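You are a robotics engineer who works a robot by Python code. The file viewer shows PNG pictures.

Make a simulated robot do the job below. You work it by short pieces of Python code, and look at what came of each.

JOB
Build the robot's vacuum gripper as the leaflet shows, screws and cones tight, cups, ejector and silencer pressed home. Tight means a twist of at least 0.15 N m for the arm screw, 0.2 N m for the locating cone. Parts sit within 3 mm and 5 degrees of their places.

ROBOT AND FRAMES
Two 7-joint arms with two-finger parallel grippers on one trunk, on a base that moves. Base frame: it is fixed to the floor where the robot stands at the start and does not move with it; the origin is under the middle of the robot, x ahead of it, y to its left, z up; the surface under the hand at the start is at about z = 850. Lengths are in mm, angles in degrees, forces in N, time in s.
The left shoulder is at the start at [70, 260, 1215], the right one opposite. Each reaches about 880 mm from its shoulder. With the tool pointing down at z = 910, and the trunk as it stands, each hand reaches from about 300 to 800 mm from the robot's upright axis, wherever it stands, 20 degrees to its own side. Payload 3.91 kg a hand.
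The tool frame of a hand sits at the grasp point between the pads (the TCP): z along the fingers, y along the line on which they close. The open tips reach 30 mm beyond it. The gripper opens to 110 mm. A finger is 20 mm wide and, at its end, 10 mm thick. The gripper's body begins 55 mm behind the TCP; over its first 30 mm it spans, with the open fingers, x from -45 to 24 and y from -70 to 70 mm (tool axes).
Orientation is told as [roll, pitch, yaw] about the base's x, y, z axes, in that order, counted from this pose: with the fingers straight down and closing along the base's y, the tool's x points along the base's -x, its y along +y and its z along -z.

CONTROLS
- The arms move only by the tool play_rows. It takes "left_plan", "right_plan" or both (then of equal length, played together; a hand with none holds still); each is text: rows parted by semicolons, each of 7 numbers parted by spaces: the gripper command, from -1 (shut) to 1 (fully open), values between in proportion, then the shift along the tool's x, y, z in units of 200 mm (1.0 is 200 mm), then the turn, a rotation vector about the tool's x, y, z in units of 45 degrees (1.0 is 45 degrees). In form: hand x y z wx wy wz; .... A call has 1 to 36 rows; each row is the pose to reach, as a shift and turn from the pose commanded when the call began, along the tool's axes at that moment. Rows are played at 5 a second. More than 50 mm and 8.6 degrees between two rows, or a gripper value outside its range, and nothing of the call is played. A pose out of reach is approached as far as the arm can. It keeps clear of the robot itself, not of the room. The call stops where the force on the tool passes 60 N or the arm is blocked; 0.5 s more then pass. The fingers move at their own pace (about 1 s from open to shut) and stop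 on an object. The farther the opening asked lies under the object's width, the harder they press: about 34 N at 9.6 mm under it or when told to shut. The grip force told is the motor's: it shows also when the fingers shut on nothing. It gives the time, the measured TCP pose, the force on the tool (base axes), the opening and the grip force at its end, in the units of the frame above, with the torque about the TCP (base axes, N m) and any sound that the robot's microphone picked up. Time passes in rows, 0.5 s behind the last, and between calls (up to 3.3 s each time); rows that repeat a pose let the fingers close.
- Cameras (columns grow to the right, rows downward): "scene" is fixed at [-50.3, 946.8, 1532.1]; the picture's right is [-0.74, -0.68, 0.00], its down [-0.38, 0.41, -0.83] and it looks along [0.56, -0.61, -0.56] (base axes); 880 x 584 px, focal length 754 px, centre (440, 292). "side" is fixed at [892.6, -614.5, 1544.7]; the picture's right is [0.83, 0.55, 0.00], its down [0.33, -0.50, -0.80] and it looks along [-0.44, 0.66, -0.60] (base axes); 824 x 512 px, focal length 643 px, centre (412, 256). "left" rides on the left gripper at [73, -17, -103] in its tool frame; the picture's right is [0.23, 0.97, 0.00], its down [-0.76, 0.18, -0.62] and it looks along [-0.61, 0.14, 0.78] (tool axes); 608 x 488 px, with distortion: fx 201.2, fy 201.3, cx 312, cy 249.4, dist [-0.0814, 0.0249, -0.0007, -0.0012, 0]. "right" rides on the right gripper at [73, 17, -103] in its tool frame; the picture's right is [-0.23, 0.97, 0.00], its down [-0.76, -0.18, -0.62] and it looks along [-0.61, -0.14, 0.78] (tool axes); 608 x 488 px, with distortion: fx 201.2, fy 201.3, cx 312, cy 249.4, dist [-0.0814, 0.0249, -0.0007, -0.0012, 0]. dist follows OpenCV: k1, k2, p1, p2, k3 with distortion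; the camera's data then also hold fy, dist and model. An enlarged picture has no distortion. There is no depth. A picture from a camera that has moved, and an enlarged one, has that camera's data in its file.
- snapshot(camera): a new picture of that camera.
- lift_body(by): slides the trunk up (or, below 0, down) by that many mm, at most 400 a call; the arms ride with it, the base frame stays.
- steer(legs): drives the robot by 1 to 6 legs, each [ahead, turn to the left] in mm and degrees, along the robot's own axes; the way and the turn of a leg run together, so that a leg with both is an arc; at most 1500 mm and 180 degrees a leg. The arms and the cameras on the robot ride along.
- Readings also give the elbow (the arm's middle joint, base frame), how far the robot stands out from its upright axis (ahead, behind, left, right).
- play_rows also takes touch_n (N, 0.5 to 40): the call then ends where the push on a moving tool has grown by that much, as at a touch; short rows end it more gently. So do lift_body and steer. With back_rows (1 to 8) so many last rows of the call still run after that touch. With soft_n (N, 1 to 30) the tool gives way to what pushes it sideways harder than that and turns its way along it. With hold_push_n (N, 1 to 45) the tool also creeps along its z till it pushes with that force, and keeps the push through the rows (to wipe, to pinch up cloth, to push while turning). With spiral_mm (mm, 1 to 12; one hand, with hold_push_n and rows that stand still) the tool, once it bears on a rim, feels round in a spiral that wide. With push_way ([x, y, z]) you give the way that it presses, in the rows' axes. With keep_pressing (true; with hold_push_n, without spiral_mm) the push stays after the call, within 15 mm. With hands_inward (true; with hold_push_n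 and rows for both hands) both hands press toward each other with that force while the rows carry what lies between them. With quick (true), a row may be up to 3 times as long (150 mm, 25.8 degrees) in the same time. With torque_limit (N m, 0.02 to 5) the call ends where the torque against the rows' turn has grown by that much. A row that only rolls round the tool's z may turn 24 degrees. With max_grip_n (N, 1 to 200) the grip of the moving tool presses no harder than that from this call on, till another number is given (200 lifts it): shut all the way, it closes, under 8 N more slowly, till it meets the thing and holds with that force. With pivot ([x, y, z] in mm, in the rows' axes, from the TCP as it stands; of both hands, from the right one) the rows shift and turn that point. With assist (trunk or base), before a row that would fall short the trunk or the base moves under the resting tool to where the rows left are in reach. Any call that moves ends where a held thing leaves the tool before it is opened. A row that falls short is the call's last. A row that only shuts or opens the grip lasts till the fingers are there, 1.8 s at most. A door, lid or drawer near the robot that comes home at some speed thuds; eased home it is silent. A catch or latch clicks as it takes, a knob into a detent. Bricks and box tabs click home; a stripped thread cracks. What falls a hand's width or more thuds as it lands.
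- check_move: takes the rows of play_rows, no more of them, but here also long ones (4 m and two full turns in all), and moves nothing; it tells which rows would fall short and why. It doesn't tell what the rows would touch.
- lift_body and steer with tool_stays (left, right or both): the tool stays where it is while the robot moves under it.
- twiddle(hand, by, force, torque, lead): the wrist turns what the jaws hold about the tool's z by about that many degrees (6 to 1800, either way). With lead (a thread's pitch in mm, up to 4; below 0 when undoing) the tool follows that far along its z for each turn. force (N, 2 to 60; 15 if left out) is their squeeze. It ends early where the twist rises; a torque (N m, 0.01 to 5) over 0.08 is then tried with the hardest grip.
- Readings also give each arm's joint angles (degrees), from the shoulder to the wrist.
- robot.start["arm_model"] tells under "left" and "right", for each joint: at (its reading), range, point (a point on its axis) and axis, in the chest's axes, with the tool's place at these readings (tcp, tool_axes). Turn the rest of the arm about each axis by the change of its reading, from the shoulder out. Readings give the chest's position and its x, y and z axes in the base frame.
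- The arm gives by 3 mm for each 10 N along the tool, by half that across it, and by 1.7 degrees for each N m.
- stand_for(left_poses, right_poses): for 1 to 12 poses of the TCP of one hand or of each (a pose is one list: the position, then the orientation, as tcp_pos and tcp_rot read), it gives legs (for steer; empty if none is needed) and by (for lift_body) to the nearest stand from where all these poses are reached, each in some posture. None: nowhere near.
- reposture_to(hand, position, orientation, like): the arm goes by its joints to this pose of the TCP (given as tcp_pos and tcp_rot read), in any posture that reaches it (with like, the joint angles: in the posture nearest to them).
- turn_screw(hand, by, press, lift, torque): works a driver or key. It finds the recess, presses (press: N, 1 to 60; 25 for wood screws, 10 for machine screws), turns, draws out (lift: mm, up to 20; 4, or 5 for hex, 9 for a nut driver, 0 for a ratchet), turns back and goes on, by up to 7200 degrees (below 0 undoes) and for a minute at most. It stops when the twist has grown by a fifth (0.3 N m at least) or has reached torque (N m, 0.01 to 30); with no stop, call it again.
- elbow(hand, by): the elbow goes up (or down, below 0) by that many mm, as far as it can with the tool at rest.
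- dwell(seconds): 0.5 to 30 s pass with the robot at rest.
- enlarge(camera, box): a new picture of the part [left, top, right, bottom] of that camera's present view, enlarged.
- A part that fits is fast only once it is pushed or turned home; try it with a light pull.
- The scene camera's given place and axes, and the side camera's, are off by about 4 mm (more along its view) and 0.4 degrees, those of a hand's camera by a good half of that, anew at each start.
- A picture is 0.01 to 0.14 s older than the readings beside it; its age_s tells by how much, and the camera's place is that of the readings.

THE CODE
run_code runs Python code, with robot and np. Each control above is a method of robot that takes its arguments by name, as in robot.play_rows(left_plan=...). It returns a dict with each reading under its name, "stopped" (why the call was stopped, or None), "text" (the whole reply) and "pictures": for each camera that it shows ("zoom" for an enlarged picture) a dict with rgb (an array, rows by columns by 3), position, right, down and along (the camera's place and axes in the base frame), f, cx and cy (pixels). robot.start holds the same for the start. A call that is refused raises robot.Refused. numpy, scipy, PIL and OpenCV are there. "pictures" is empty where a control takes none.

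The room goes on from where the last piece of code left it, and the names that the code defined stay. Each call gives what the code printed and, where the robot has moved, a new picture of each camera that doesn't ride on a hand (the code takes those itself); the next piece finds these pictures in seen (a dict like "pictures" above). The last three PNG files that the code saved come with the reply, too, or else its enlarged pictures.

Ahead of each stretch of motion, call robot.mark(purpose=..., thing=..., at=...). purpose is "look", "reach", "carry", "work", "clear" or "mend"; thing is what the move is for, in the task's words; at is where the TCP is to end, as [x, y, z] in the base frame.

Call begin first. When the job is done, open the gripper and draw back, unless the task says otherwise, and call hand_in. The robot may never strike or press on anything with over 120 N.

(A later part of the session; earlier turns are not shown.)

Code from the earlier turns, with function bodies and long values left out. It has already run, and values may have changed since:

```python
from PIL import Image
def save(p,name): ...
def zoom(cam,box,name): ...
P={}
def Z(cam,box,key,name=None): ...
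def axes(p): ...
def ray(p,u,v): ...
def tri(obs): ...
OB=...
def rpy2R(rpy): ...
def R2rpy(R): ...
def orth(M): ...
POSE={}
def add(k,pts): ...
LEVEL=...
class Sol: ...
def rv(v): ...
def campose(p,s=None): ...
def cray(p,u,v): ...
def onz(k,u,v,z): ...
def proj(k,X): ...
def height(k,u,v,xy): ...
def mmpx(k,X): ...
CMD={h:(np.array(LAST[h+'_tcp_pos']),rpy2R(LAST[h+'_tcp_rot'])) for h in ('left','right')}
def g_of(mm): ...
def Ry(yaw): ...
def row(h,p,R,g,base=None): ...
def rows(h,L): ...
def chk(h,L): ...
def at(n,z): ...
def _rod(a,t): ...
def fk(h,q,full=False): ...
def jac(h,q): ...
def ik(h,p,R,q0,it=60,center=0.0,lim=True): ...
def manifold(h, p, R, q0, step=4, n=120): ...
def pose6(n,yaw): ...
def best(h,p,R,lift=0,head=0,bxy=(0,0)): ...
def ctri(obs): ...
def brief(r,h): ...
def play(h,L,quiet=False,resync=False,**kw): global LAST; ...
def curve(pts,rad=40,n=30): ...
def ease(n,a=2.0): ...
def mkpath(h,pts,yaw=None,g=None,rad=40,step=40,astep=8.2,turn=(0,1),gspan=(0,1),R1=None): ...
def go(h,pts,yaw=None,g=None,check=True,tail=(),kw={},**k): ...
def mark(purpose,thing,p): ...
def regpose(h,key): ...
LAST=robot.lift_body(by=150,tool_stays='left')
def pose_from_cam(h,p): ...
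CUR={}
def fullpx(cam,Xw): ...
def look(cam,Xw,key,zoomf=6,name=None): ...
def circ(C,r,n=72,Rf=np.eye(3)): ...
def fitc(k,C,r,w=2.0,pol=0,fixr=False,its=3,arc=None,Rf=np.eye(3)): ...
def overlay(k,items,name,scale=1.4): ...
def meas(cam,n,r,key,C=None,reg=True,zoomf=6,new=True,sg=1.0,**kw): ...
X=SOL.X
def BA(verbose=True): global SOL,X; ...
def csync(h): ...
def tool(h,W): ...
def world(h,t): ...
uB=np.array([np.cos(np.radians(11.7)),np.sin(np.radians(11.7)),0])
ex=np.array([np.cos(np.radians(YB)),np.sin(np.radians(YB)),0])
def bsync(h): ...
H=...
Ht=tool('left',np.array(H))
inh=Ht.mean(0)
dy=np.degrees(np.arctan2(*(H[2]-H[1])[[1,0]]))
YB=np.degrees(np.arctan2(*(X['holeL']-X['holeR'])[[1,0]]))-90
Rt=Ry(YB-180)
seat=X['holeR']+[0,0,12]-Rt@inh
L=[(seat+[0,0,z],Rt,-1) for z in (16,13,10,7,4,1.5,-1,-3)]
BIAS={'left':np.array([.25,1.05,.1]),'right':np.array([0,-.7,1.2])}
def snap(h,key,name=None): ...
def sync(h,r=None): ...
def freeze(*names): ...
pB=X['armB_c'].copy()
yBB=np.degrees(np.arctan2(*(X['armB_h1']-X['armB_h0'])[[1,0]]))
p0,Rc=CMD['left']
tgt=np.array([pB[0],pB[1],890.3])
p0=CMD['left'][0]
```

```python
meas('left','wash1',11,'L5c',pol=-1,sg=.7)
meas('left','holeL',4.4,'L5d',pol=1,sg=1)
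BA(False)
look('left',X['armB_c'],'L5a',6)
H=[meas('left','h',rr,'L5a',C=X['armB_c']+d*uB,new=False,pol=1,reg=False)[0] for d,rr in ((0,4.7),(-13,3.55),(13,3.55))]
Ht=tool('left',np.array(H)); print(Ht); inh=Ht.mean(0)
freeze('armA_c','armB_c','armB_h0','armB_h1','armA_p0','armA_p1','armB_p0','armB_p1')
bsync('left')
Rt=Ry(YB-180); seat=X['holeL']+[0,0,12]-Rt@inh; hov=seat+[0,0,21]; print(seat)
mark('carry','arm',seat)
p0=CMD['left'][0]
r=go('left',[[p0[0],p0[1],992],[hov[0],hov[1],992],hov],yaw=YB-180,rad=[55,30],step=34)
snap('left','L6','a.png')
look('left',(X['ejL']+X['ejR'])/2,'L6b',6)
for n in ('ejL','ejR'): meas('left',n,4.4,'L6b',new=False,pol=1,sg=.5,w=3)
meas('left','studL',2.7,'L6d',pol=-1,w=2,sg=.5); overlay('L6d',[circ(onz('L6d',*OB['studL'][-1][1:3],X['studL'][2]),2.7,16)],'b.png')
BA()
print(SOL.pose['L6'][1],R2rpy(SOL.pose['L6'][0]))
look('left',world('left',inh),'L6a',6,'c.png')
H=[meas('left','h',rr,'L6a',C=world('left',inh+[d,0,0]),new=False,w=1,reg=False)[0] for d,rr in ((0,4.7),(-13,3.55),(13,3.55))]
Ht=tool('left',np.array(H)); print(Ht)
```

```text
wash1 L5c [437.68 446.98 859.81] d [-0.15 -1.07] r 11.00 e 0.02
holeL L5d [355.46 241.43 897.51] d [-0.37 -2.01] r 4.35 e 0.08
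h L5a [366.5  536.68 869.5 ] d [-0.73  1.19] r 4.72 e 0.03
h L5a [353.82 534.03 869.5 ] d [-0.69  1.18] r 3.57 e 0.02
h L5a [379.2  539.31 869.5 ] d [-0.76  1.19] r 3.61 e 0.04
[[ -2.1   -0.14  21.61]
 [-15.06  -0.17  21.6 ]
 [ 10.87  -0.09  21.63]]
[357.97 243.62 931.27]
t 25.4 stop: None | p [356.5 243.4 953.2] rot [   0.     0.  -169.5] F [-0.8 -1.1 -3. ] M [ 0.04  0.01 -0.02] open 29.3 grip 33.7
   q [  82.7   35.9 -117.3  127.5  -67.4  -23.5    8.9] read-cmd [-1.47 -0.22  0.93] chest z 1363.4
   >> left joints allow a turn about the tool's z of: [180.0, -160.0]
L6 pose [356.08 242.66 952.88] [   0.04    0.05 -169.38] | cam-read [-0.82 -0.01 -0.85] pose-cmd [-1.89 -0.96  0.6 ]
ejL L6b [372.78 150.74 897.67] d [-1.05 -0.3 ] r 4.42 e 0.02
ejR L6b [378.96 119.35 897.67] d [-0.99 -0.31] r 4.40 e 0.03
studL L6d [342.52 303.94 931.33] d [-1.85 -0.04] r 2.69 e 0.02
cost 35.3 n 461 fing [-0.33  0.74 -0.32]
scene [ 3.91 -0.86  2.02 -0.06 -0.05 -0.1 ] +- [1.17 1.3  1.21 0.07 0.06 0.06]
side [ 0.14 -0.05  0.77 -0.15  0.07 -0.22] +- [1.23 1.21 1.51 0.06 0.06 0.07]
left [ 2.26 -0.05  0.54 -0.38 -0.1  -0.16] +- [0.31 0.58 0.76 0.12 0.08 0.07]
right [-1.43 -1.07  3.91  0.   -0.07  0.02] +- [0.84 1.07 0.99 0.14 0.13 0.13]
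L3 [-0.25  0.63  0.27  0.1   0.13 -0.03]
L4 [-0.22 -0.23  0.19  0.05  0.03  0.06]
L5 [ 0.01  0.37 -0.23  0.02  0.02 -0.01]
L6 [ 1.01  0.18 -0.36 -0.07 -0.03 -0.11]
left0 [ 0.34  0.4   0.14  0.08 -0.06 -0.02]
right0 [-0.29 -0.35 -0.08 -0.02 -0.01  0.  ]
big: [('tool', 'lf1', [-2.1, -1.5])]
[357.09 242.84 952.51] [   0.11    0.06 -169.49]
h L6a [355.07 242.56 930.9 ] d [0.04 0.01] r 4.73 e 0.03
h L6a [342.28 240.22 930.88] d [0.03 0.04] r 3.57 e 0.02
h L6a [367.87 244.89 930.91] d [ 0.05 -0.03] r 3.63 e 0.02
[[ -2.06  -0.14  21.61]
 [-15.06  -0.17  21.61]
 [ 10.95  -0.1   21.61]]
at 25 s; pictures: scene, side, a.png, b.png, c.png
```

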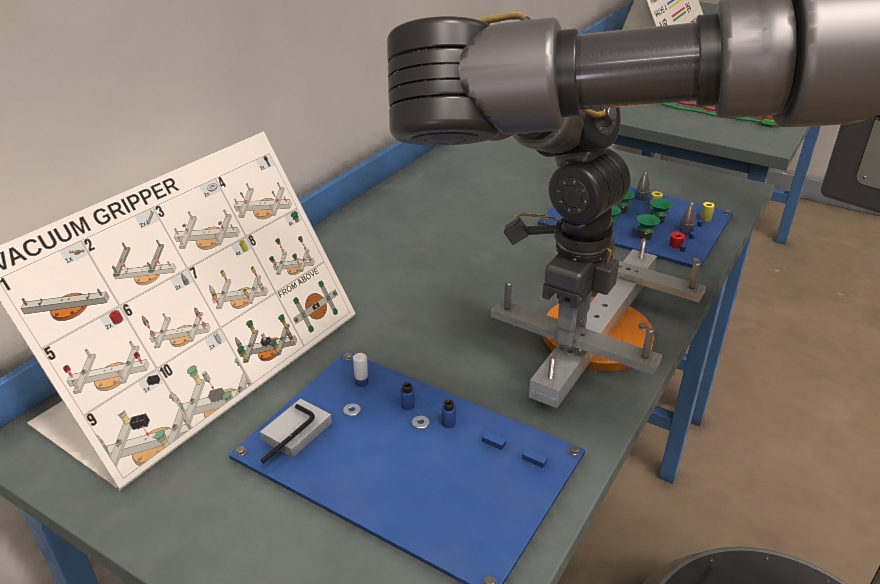

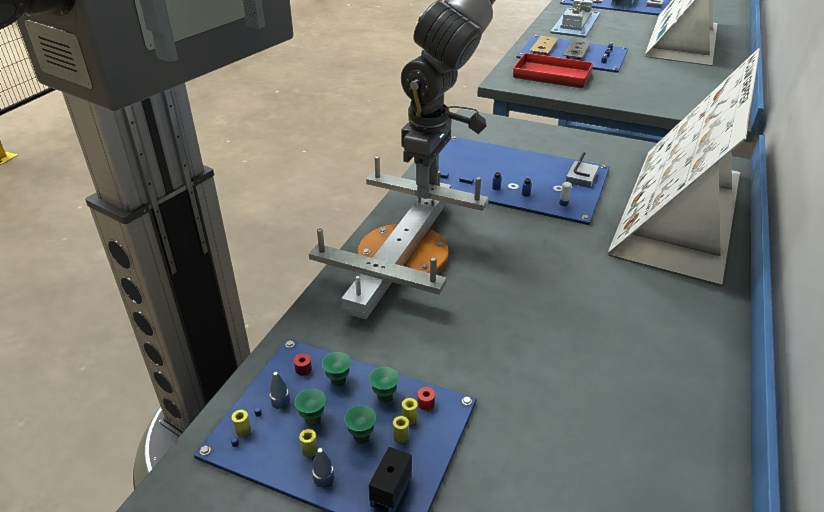

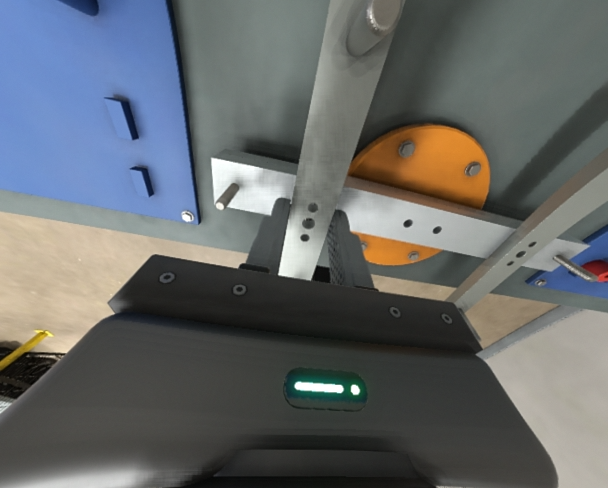

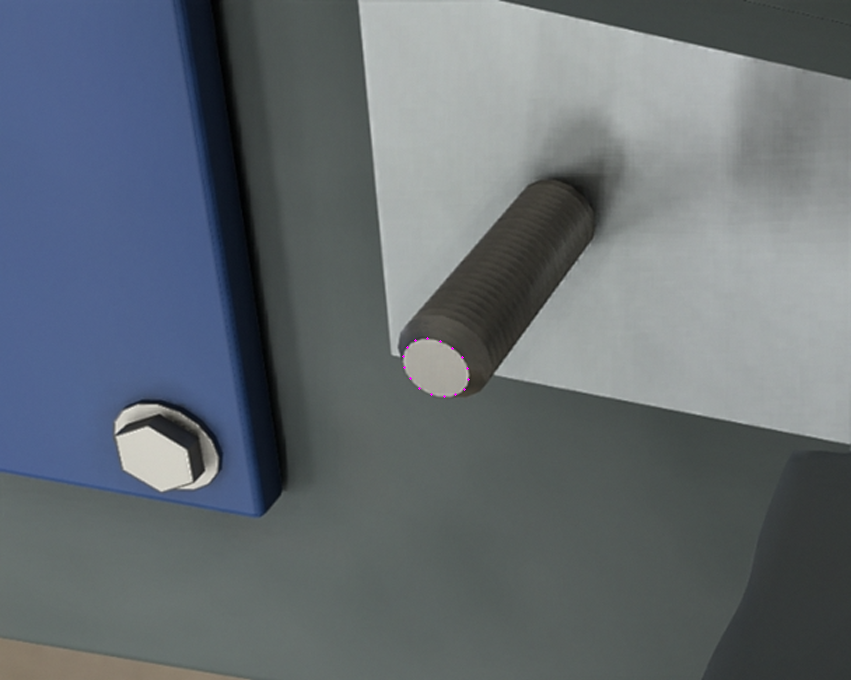

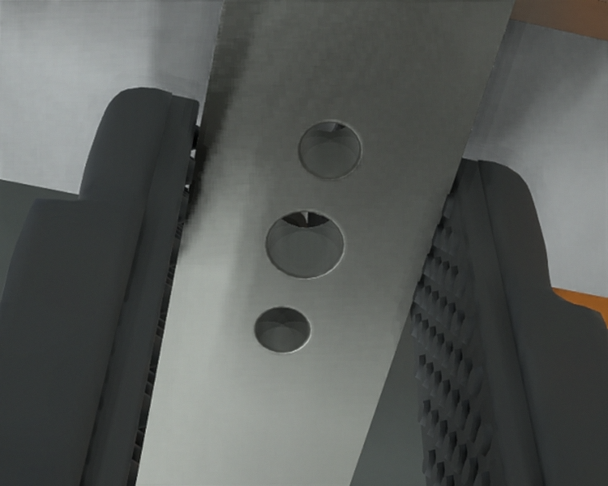

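```python
inh=Ht.mean(0); bsync('left')
Rt=Ry(YB-180-0.1); seat=X['holeL']+[0,0,12]-Rt@inh; print(seat,CMD['left'][0])
mark('carry','arm',seat)
L=[(seat+[0,0,z],Rt,-1) for z in (17,13,10,7,4,1.5,-1,-2.5)]
r=play('left',L,touch_n=7)
snap('left','L7')
look('left',world('left',inh),'L7a',6,'a.png');look('scene',X['holeL'],'sceneB',6,'c.png');
```

```text
[357.81 243.6  931.32] [357.09 242.84 952.51]
t 27.9 stop: stopped in row 8 (left hand): the force on the tool changed by as much as was asked; the commanded pose now lies on the row's line, as far along as the tool got | p [358.3 244.6 932.5] rot [  -0.3   -0.2 -168.9] F [ 0.1 -0.6 -2.1] M [-0.01  0.    0.  ] open 29.3 grip 33.9
   q [  79.8   35.6 -117.6  124.2  -66.   -25.2    6.3] read-cmd [0.49 1.   3.68] chest z 1363.2
   >> left joints allow a turn about the tool's z of: [180.0, -160.0]
   >> stopped in row 8 (left hand): the force on the tool changed by as much as was asked; the commanded pose now lies on the row's line, as far along as the tool got
L7 pose [357.98 243.68 931.92] [  -0.2    -0.04 -168.88] | cam-read [-0.48 -0.63 -1.71] pose-cmd [-0.07  0.13 -0.48]
at 28 s; pictures: scene, side, a.png, c.png
```

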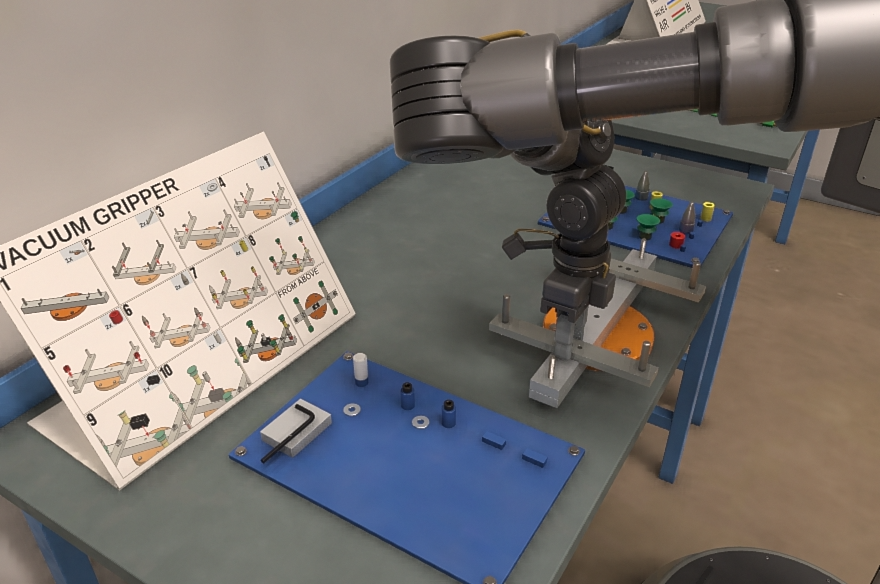

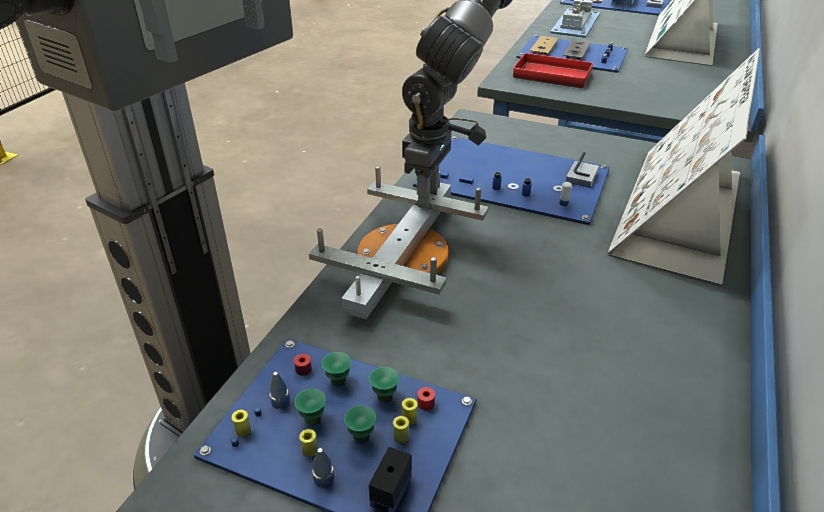

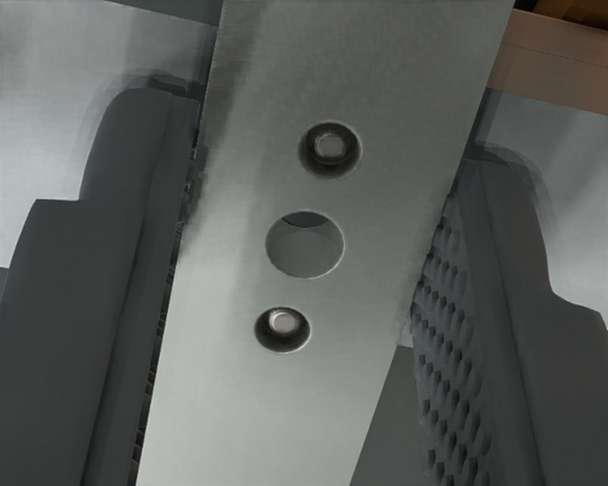

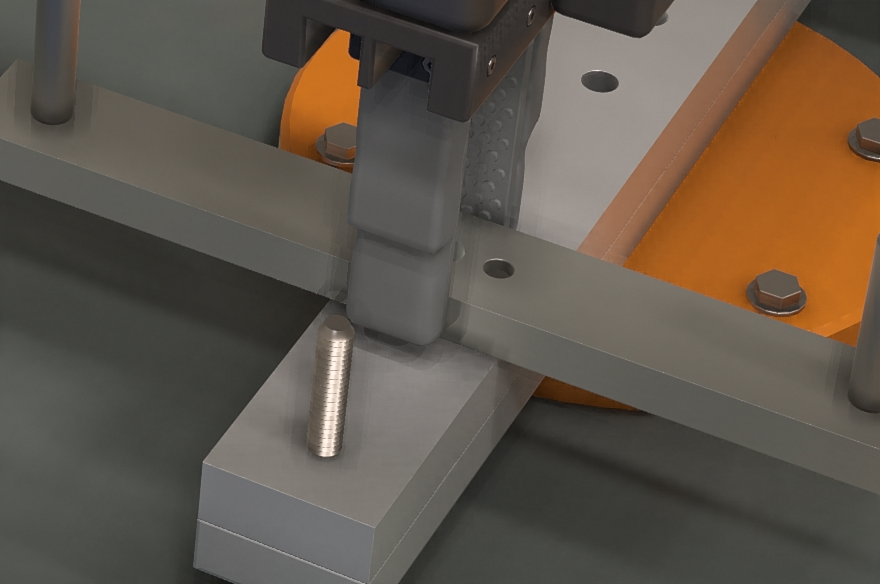

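```python
p0,Rc=CMD['left']
mark('clear','arm',p0+[0,0,50])
play('left',[(p0,Rc,g_of(42))],quiet=True)
ZT=X['wash1'][2]-2; print('tray',ZT)
hov=at('wash1',ZT+30+9); mark('reach','washer',hov-[0,0,9])
r=go('left',[[p0[0],p0[1],985],[hov[0],hov[1],975],hov],yaw=YB-180,g=g_of(32),gspan=(.2,.7),rad=[35,50],step=36)
snap('left','L8','a.png')
c,rr=meas('left','wash1',11,'L8a',pol=-1,sg=.5); overlay('L8a',[circ(c,rr,36)],'b.png')
print(tool('left',c))
look('left',X['screw1'],'L8b',6);look('left',X['screw2'],'L8c',6)
Image.fromarray(np.hstack([P['L8b']['rgb'],P['L8c']['rgb']])).save('c.png')
```

```text
tray 858.1294989553572
t 31.3 stop: None | p [437.2 449.5 896.3] rot [   0.2    0.  -169.1] F [0.6 0.  0.6] M [ 0.   -0.01 -0.01] open 32.8 grip 0.0
   q [  80.5   57.1 -120.3   95.8  -52.1   -8.6  -41.9] read-cmd [-0.48  1.57 -0.83] chest z 1360.8
   >> left joints allow a turn about the tool's z of: [130.0, -220.0]
L8 pose [436.78 448.34 895.8 ] [   0.21    0.07 -169.03] | cam-read [-0.83 -1.43 -1.43] pose-cmd [-0.9   0.41 -1.33]
wash1 L8a [436.69 447.72 860.13] d [-0.99 -0.21] r 10.93 e 0.04
[-0.25  0.45 35.67]
at 31 s; pictures: scene, side, a.png, b.png, c.png
```

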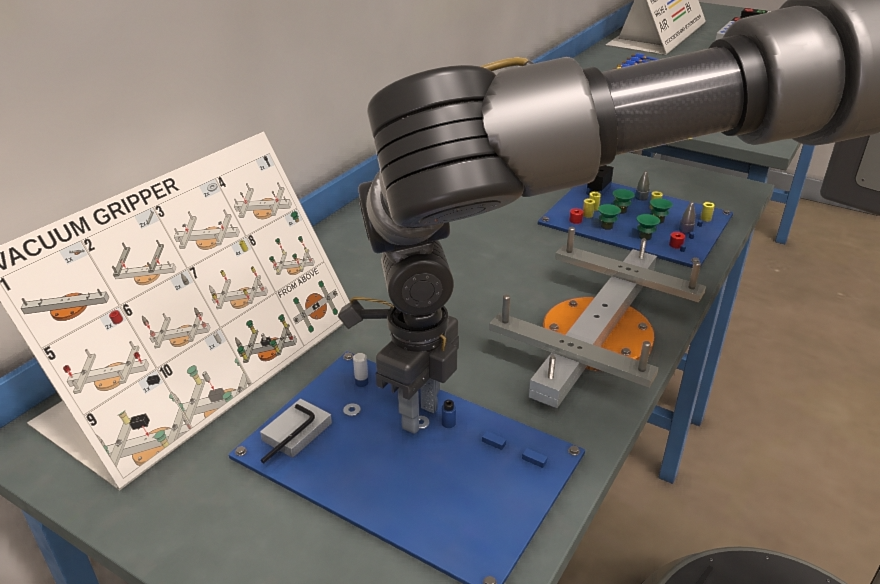

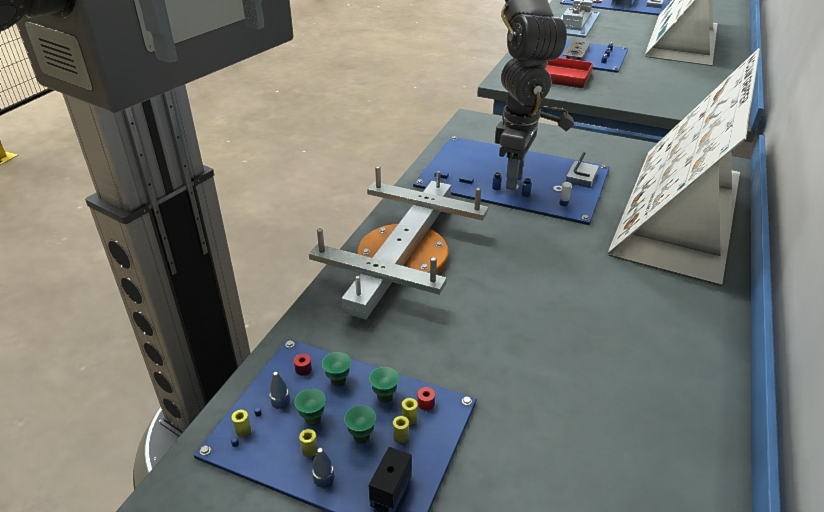

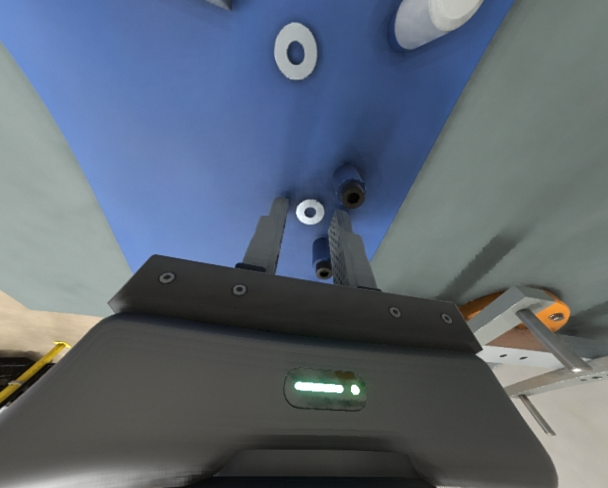

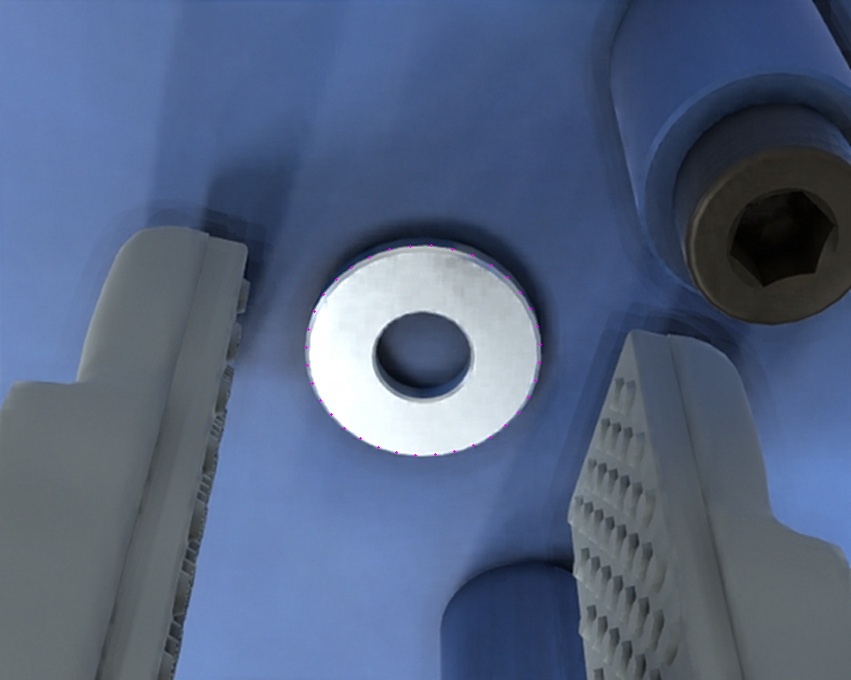

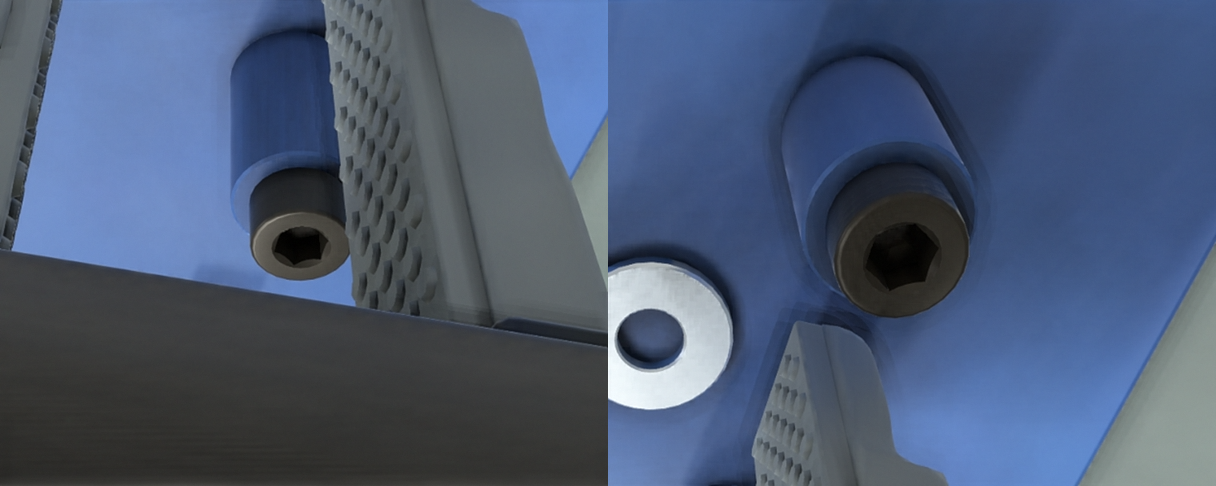

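```python
OB['screw1']+=[('L8b',300,246,1),('L2e',298,243,1)]; OB['screw2']+=[('L8c',294,256,1),('L2f',317,228,2.5)]
meas('left','wash2',11,'L8d',pol=-1,sg=1.5)
BA(False); print(X['wash1'],X['wash2'],X['screw1'],X['screw2'],tool('left',X['wash1']))
bsync('left'); ZT=X['wash1'][2]-2
Rt=Ry(YB-180); g=g_of(32)
tg=at('wash1',ZT+30); mark('reach','washer',tg)
r=play('left',[(tg+[0,0,z],Rt,g) for z in (4,2,1,0,-1,-2,-3)],touch_n=3)
snap('left','L9')
```

```text
wash2 L8d [517.74 491.33 860.13] d [-0.6  -0.19] r 10.98 e 0.02
[437.49 447.79 859.98] [518.27 491.42 859.99] [411.22 424.44 892.86] [471.99 436.22 892.74] [-0.14  0.41 35.44]
t 33.2 stop: stopped in row 7 (left hand): the force on the tool changed by as much as was asked; the commanded pose now lies on the row's line, as far along as the tool got | p [436.6 448.8 888.4] rot [  -0.1   -0.3 -169.1] F [-0.5 -0.6 -0.5] M [-0.01 -0.01  0.02] open 32.8 grip 0.1
   q [  79.4   56.2 -120.4   94.7  -51.6   -8.8  -42. ] read-cmd [-0.89  1.01  3.42] chest z 1361.1
   >> left joints allow a turn about the tool's z of: [130.0, -220.0]
   >> stopped in row 7 (left hand): the force on the tool changed by as much as was asked; the commanded pose now lies on the row's line, as far along as the tool got
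L9 pose [436.82 447.51 888.  ] [  -0.15   -0.2  -168.91] | cam-read [ 1.32 -1.84 -1.08] pose-cmd [ 0.47 -0.24 -0.3 ]
at 33 s; pictures: scene, side, 165_zoom.png
```

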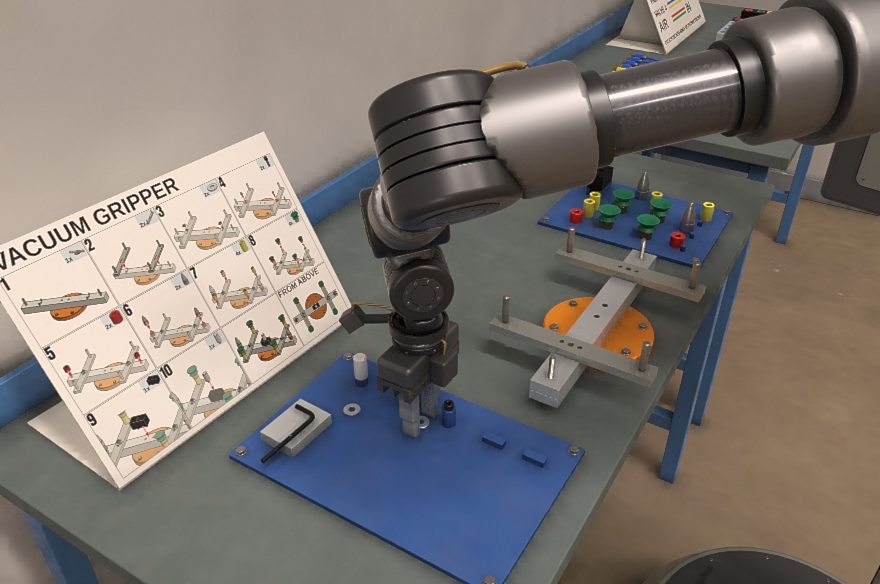

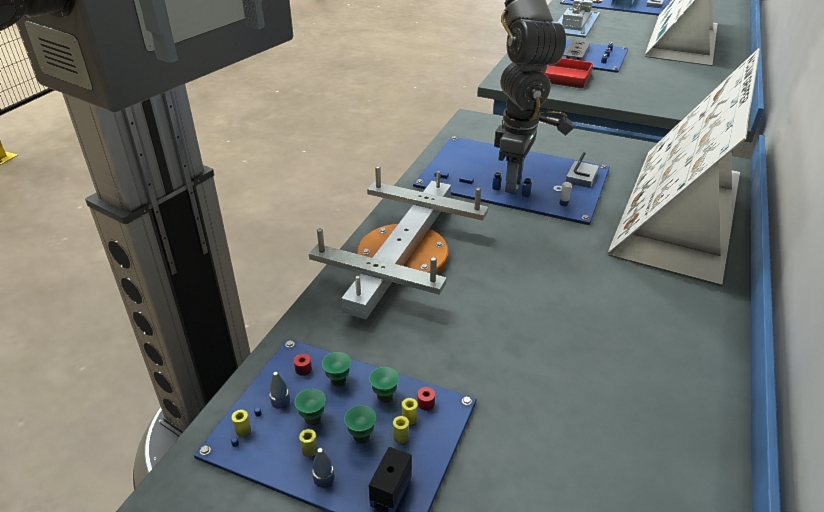

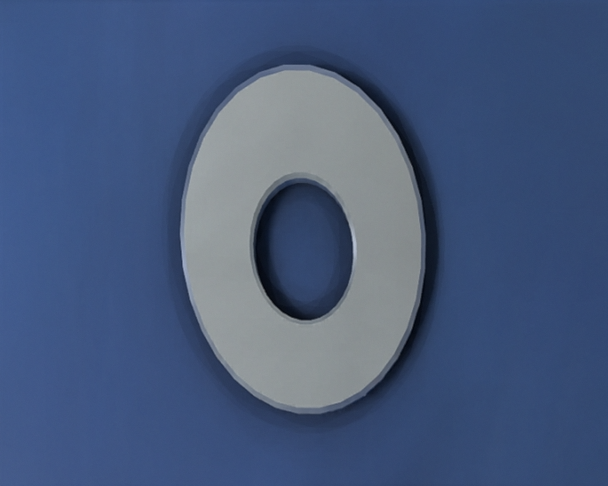

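```python
meas('left','wash1',11,'L9a',pol=-1,sg=.5); meas('left','wash2',11,'L9d',pol=-1,sg=1.5)
BA(False); print(tool('left',X['wash1']),SOL.pose['L9'][1])
p0,Rc=CMD['left']
r=play('left',[(p0,Rc,g_of(32)),(p0,Rc,-1)],hold_push_n=2,max_grip_n=16,resync=True)
snap('left','L10')
look('left',X['wash1'],'L10a',6,'a.png'); look('scene',X['wash1'],'sceneB',6,'b.png');
```

```text
wash1 L9a [437.11 447.58 859.98] d [-0.38 -0.21] r 10.88 e 0.07
wash2 L9d [517.87 491.34 859.99] d [-0.4  -0.08] r 10.96 e 0.02
[ 0.48  0.05 27.89] [437.08 447.66 887.93]
t 34.5 stop: None | p [436.8 448.8 888.4] rot [  -0.1   -0.3 -169. ] F [-0.1  0.   2.6] M [ 0.   -0.01 -0.03] open 21.3 grip 14.5
   q [  79.4   56.2 -120.3   94.5  -51.5   -8.7  -42.1] read-cmd [0.45 1.05 0.1 ] chest z 1359.9
   >> left joints allow a turn about the tool's z of: [130.0, -220.0]
L10 pose [437.04 447.54 887.99] [  -0.15   -0.17 -168.9 ] | cam-read [ 1.38 -1.74 -1.12] pose-cmd [ 0.49 -0.21 -0.31]
at 35 s; pictures: scene, side, a.png, b.png
```

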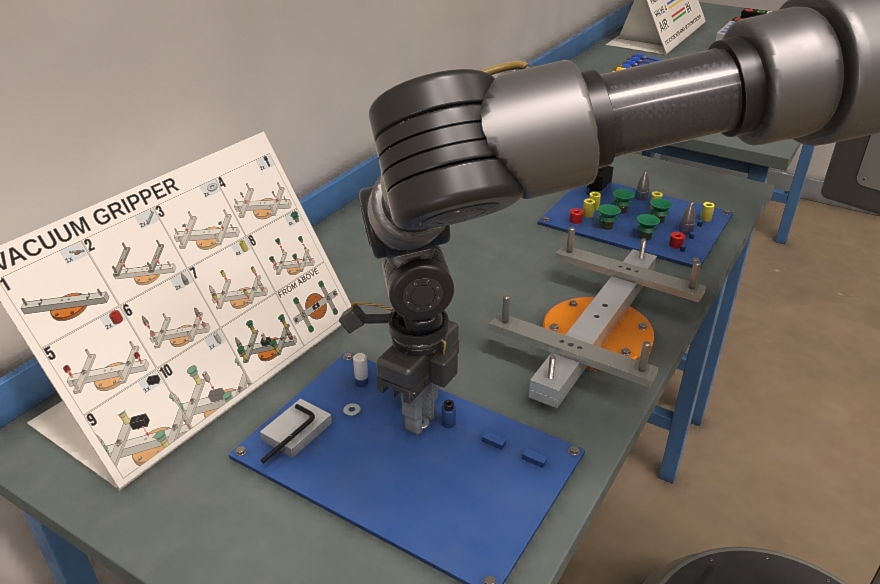

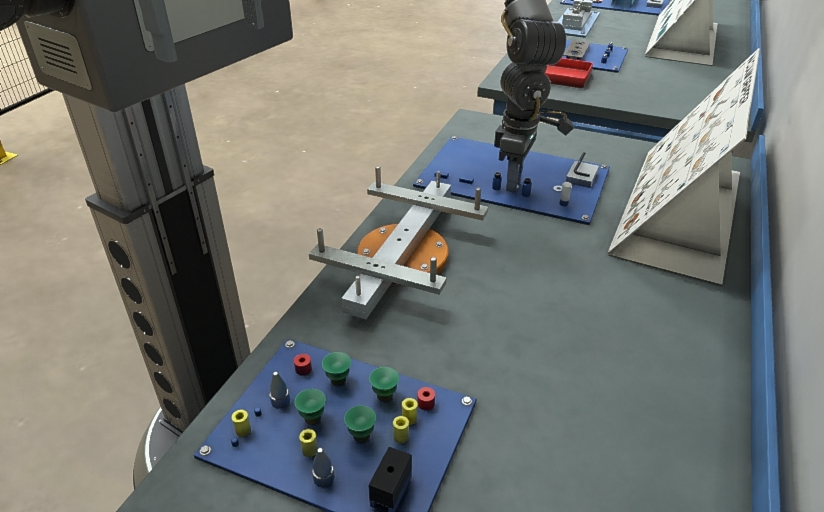

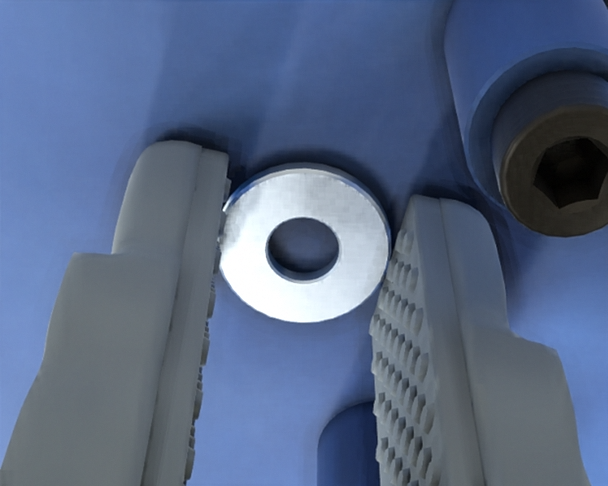

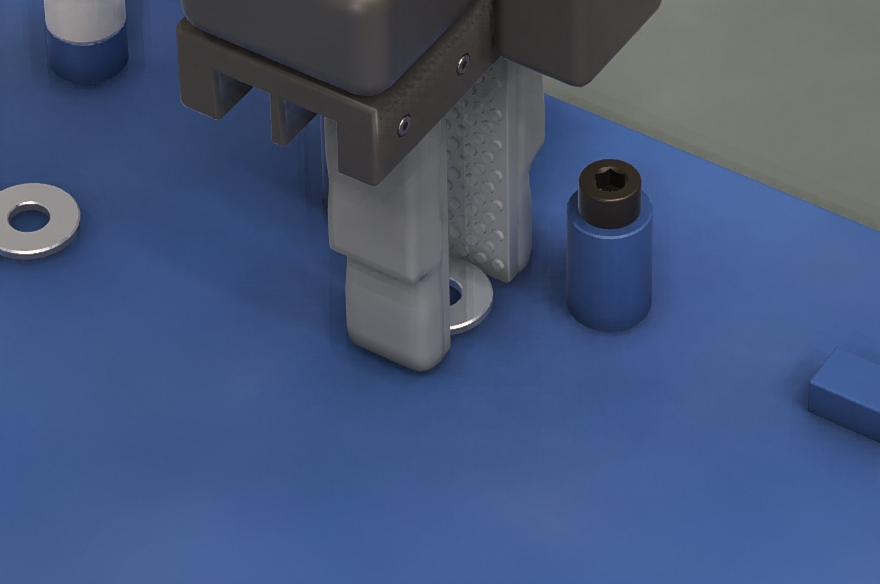

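```python
c,rr=meas('left','w',11,'L10a',C=X['wash1'],new=False,pol=-1,reg=False); print(tool('left',c))
freeze('wash1')
inh=np.array([0.4,0,28.0]); Rt=Ry(YB-180)
seat=X['holeR']+[0,0,14]-Rt@inh; hov=seat+[0,0,9]
mark('carry','washer',seat)
p0=CMD['left'][0]
r=go('left',[[p0[0],p0[1],998],[hov[0],hov[1],998],hov],yaw=YB-180,rad=[55,40],step=38)
snap('left','L11')
def locate(h,key,feats):
    for i,(n,rr,pol) in enumerate(feats): meas(h,n,rr,f'{key}_{n}',pol=pol,sg=.5,w=2.5)
    BA(False); print('   ->',SOL.pose[key][1],R2rpy(SOL.pose[key][0]),'minus cmd',SOL.pose[key][1]-CMD[h][0])
locate('left','L11',[('ejL',4.4,1),('ejR',4.4,1),('studR',2.7,-1)])
c,rr=meas('left','w',11,'L11a',C=world('left',inh),pol=0,reg=False,w=1); print(tool('left',c))
c2,r2=meas('left','w',4.4,'L11a',C=world('left',inh),new=False,pol=0,reg=False,w=1); print(tool('left',c2))
overlay('L11a',[circ(c,rr,36),circ(X['holeR']+[0,0,12],4.7,20),circ(X['holeR']+[0,0,12]+13*ex,3.55,20)],'a.png')
```

```text
w L10a [437.04 447.76 860.03] d [-0.41 -0.  ] r 10.89 e 0.07
[ 0.13 -0.14 27.96]
t 38.4 stop: None | p [396.9  27.5 946.5] rot [   0.1    0.2 -169.1] F [ 0.4  0.4 -0.1] M [0.02 0.01 0.  ] open 21.3 grip 14.0
   q [  83.8    0.9 -114.5  104.2  -67.4  -12.1   23.1] read-cmd [-0.34  0.07 -2.28] chest z 1358.9
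   >> left joints allow a turn about the tool's z of: [200.0, -150.0]
L11 pose [396.33  26.9  946.53] [   0.26    0.12 -168.98] | cam-read [-1.3   0.45  0.32] pose-cmd [-0.9  -0.53 -2.26]
ejL L11_ejL [373.06 150.35 897.76] d [-0.54 -0.7 ] r 4.48 e 0.02
ejR L11_ejR [379.2  118.93 897.76] d [-0.52 -0.75] r 4.49 e 0.02
studR L11_studR [409.05 -34.78 931.58] d [-0.45 -1.6 ] r 2.70 e 0.02
   -> [396.44  27.61 945.95] [   0.18    0.13 -169.02] minus cmd [-0.79  0.18 -2.84]
w L11a [397.02  27.85 917.95] d [0.1  0.25] r 11.10 e 0.13
[ 0.55 -0.22 28.  ]
w L11a [396.3   27.56 917.95] d [-0.61 -0.05] r 4.74 e 0.05
[-0.21 -0.07 28.  ]
at 38 s; pictures: scene, side, a.png
```

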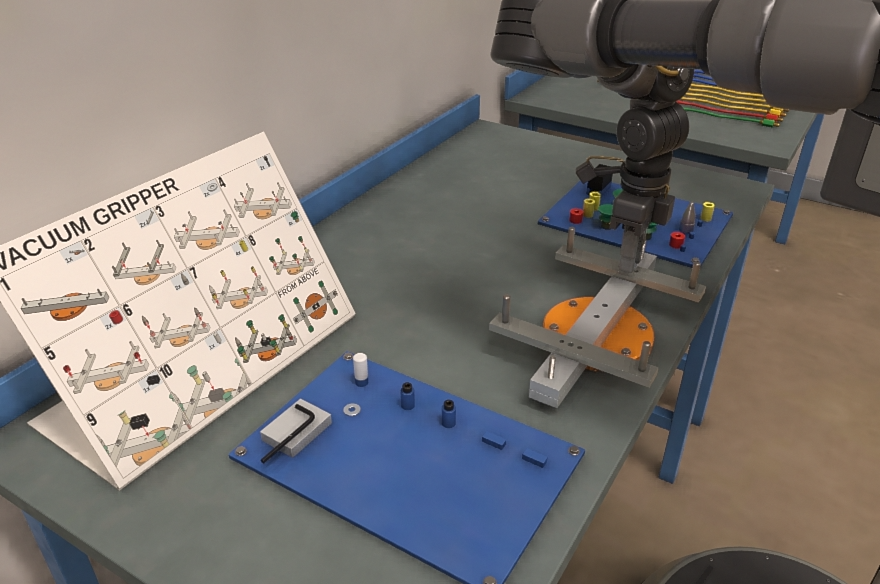

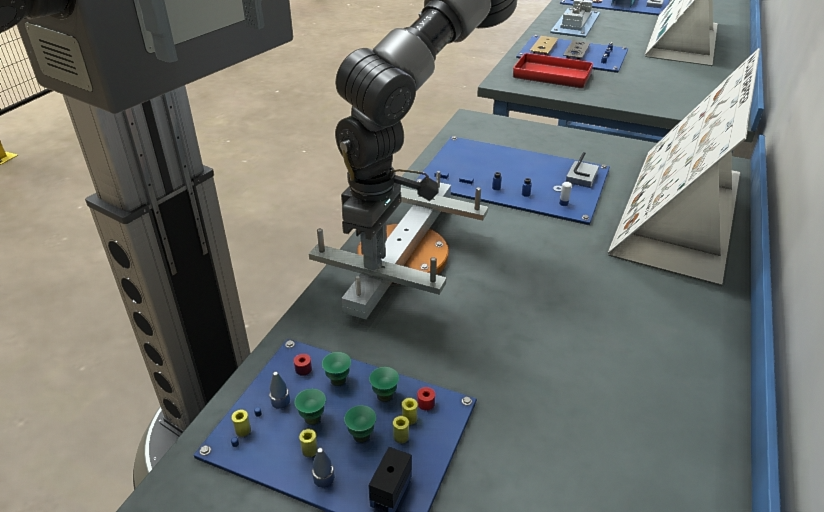

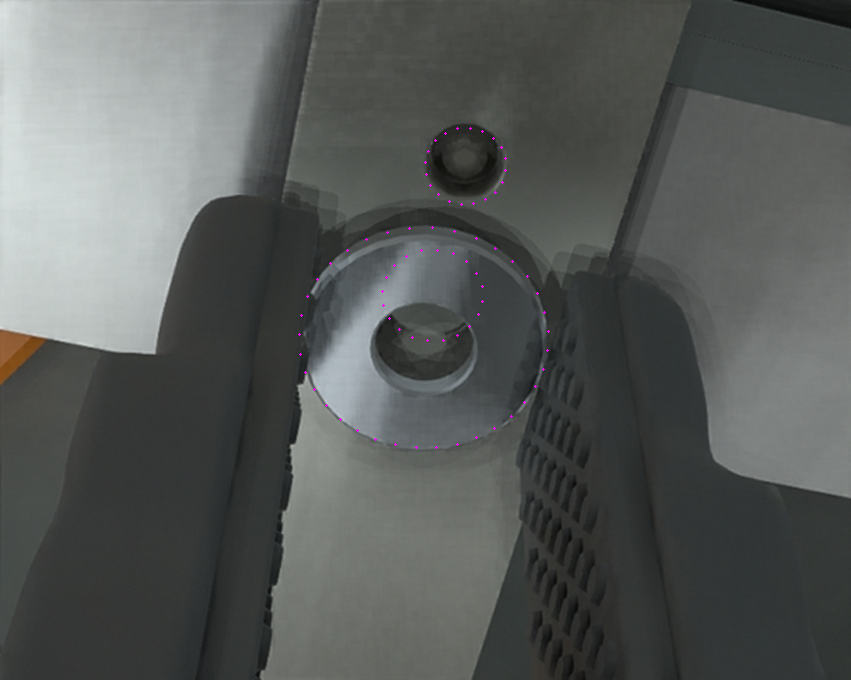

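```python
inh=np.array([-0.05,-0.1,28.0]); bsync('left')
seat=X['holeR']+0.15*ex+[0,0,14]-Rt@inh; print(seat,CMD['left'][0])
mark('carry','washer',seat)
r=play('left',[(seat+[0,0,z],Rt,-1) for z in (4,2.5,1.2,0,-1,-2,-3)],touch_n=2.5)
snap('left','L12')
locate('left','L12',[('ejL',4.4,1),('ejR',4.4,1),('studR',2.7,-1)])
c2,r2=meas('left','w',4.6,'L12a',C=world('left',inh),pol=0,reg=False,w=1); print(tool('left',c2),c2-X['holeR'])
overlay('L12a',[circ(X['holeR']+[0,0,14],4.7,20),circ(X['holeR']+[0,0,14],11,36)],'a.png')
```

```text
[397.8   27.23 939.78] [396.44  27.61 945.95]
t 40.1 stop: stopped in row 6 (left hand): the force on the tool changed by as much as was asked; the commanded pose now lies on the row's line, as far along as the tool got | p [397.7  28.5 940.6] rot [   0.1    0.2 -169. ] F [0.8 0.  1. ] M [ 0.02  0.01 -0.02] open 21.3 grip 14.2
   q [  83.1    0.9 -114.9  103.   -67.   -12.4   22.1] read-cmd [-0.1   1.27  3.82] chest z 1358.9
   >> left joints allow a turn about the tool's z of: [200.0, -150.0]
   >> stopped in row 6 (left hand): the force on the tool changed by as much as was asked; the commanded pose now lies on the row's line, as far along as the tool got
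L12 pose [397.97  27.56 939.89] [   0.22    0.23 -168.94] | cam-read [ 1.49 -0.69 -2.12] pose-cmd [ 0.52  0.11 -0.61]
ejL L12_ejL [372.5  150.99 897.75] d [-1.05  0.1 ] r 4.47 e 0.02
ejR L12_ejR [378.7  119.63 897.76] d [-0.96  0.12] r 4.48 e 0.02
studR L12_studR [408.47 -33.46 931.64] d [-1.01 -0.  ] r 2.68 e 0.02
   -> [398.74  27.47 939.79] [   0.18    0.23 -168.97] minus cmd [ 1.29  0.02 -0.71]
w L12a [398.68  27.62 911.79] d [-0.12  0.13] r 4.64 e 0.04
[-0.15 -0.25 28.  ] [ 1.23  0.29 13.97]
at 40 s; pictures: scene, side, a.png
```

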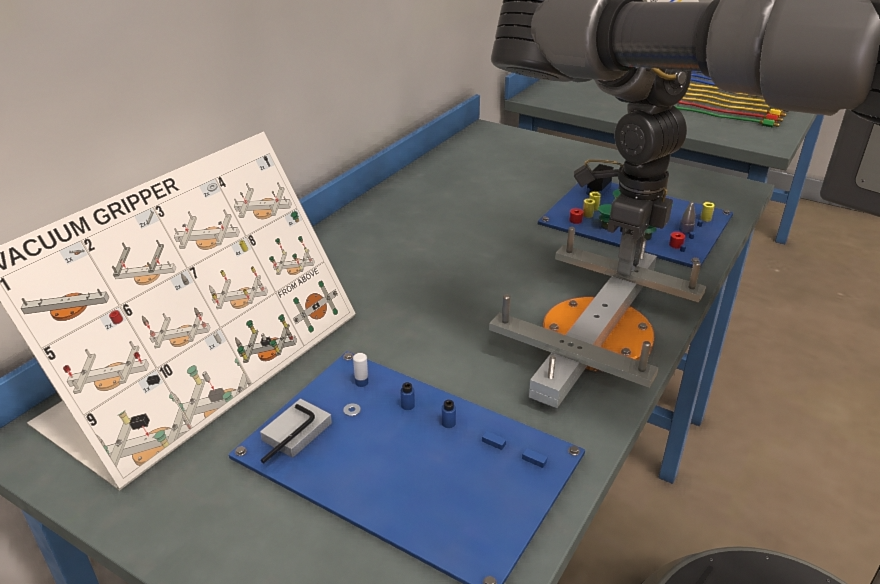

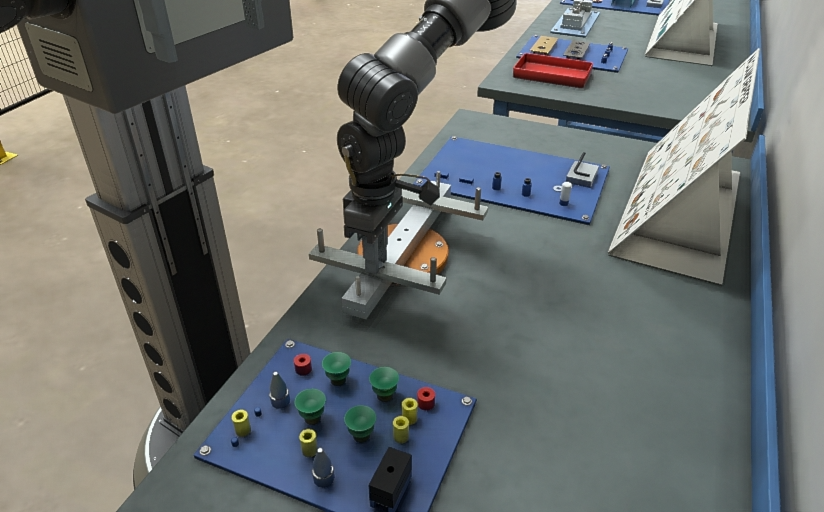

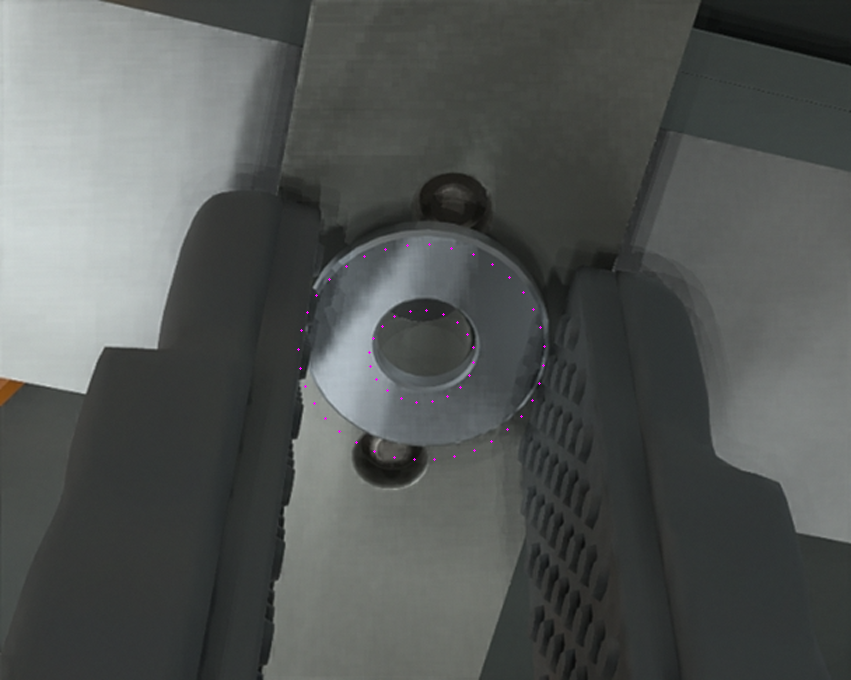

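```python
p0,Rc=CMD['left']; d=np.array([-1.1,-0.3,0.1])
mark('carry','washer',p0+d)
r=play('left',[(p0+d,Rc,-1)])
snap('left','L13')
locate('left','L13',[('ejL',4.4,1),('ejR',4.4,1),('studR',2.7,-1)])
c2,r2=meas('left','w',4.6,'L13a',C=world('left',inh),pol=0,reg=False,w=1); print(tool('left',c2),c2-X['holeR'])
overlay('L13a',[circ(X['holeR']+[0,0,14],4.7,20),circ(X['holeR']+[0,0,14],11,36)],'a.png')
```

```text
t 40.8 stop: None | p [396.8  28.7 940. ] rot [   0.1    0.2 -169.1] F [0.6 0.1 0. ] M [-0.01 -0.01  0.  ] open 21.3 grip 14.4
   q [  83.1    0.7 -114.8  103.2  -67.1  -12.5   22.4] read-cmd [ 0.45  1.55 -0.6 ] chest z 1358.9
   >> left joints allow a turn about the tool's z of: [200.0, -150.0]
L13 pose [396.7   27.55 940.04] [   0.13    0.2  -169.06] | cam-read [ 0.25 -1.4   0.38] pose-cmd [ 0.35  0.4  -0.56]
ejL L13_ejL [373.16 151.89 897.8 ] d [-0.29  0.96] r 4.48 e 0.02
ejR L13_ejR [379.22 120.5  897.8 ] d [-0.35  0.94] r 4.48 e 0.02
studR L13_studR [408.89 -32.84 931.69] d [-0.44  0.56] r 2.68 e 0.02
   -> [396.9   26.9  939.83] [   0.13    0.2  -169.02] minus cmd [ 0.55 -0.25 -0.77]
w L13a [396.78  26.93 911.83] d [-0.15 -0.02] r 4.76 e 0.03
[-0.2  -0.11 28.  ] [-0.63 -0.53 13.94]
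at 41 s; pictures: scene, side, a.png
```

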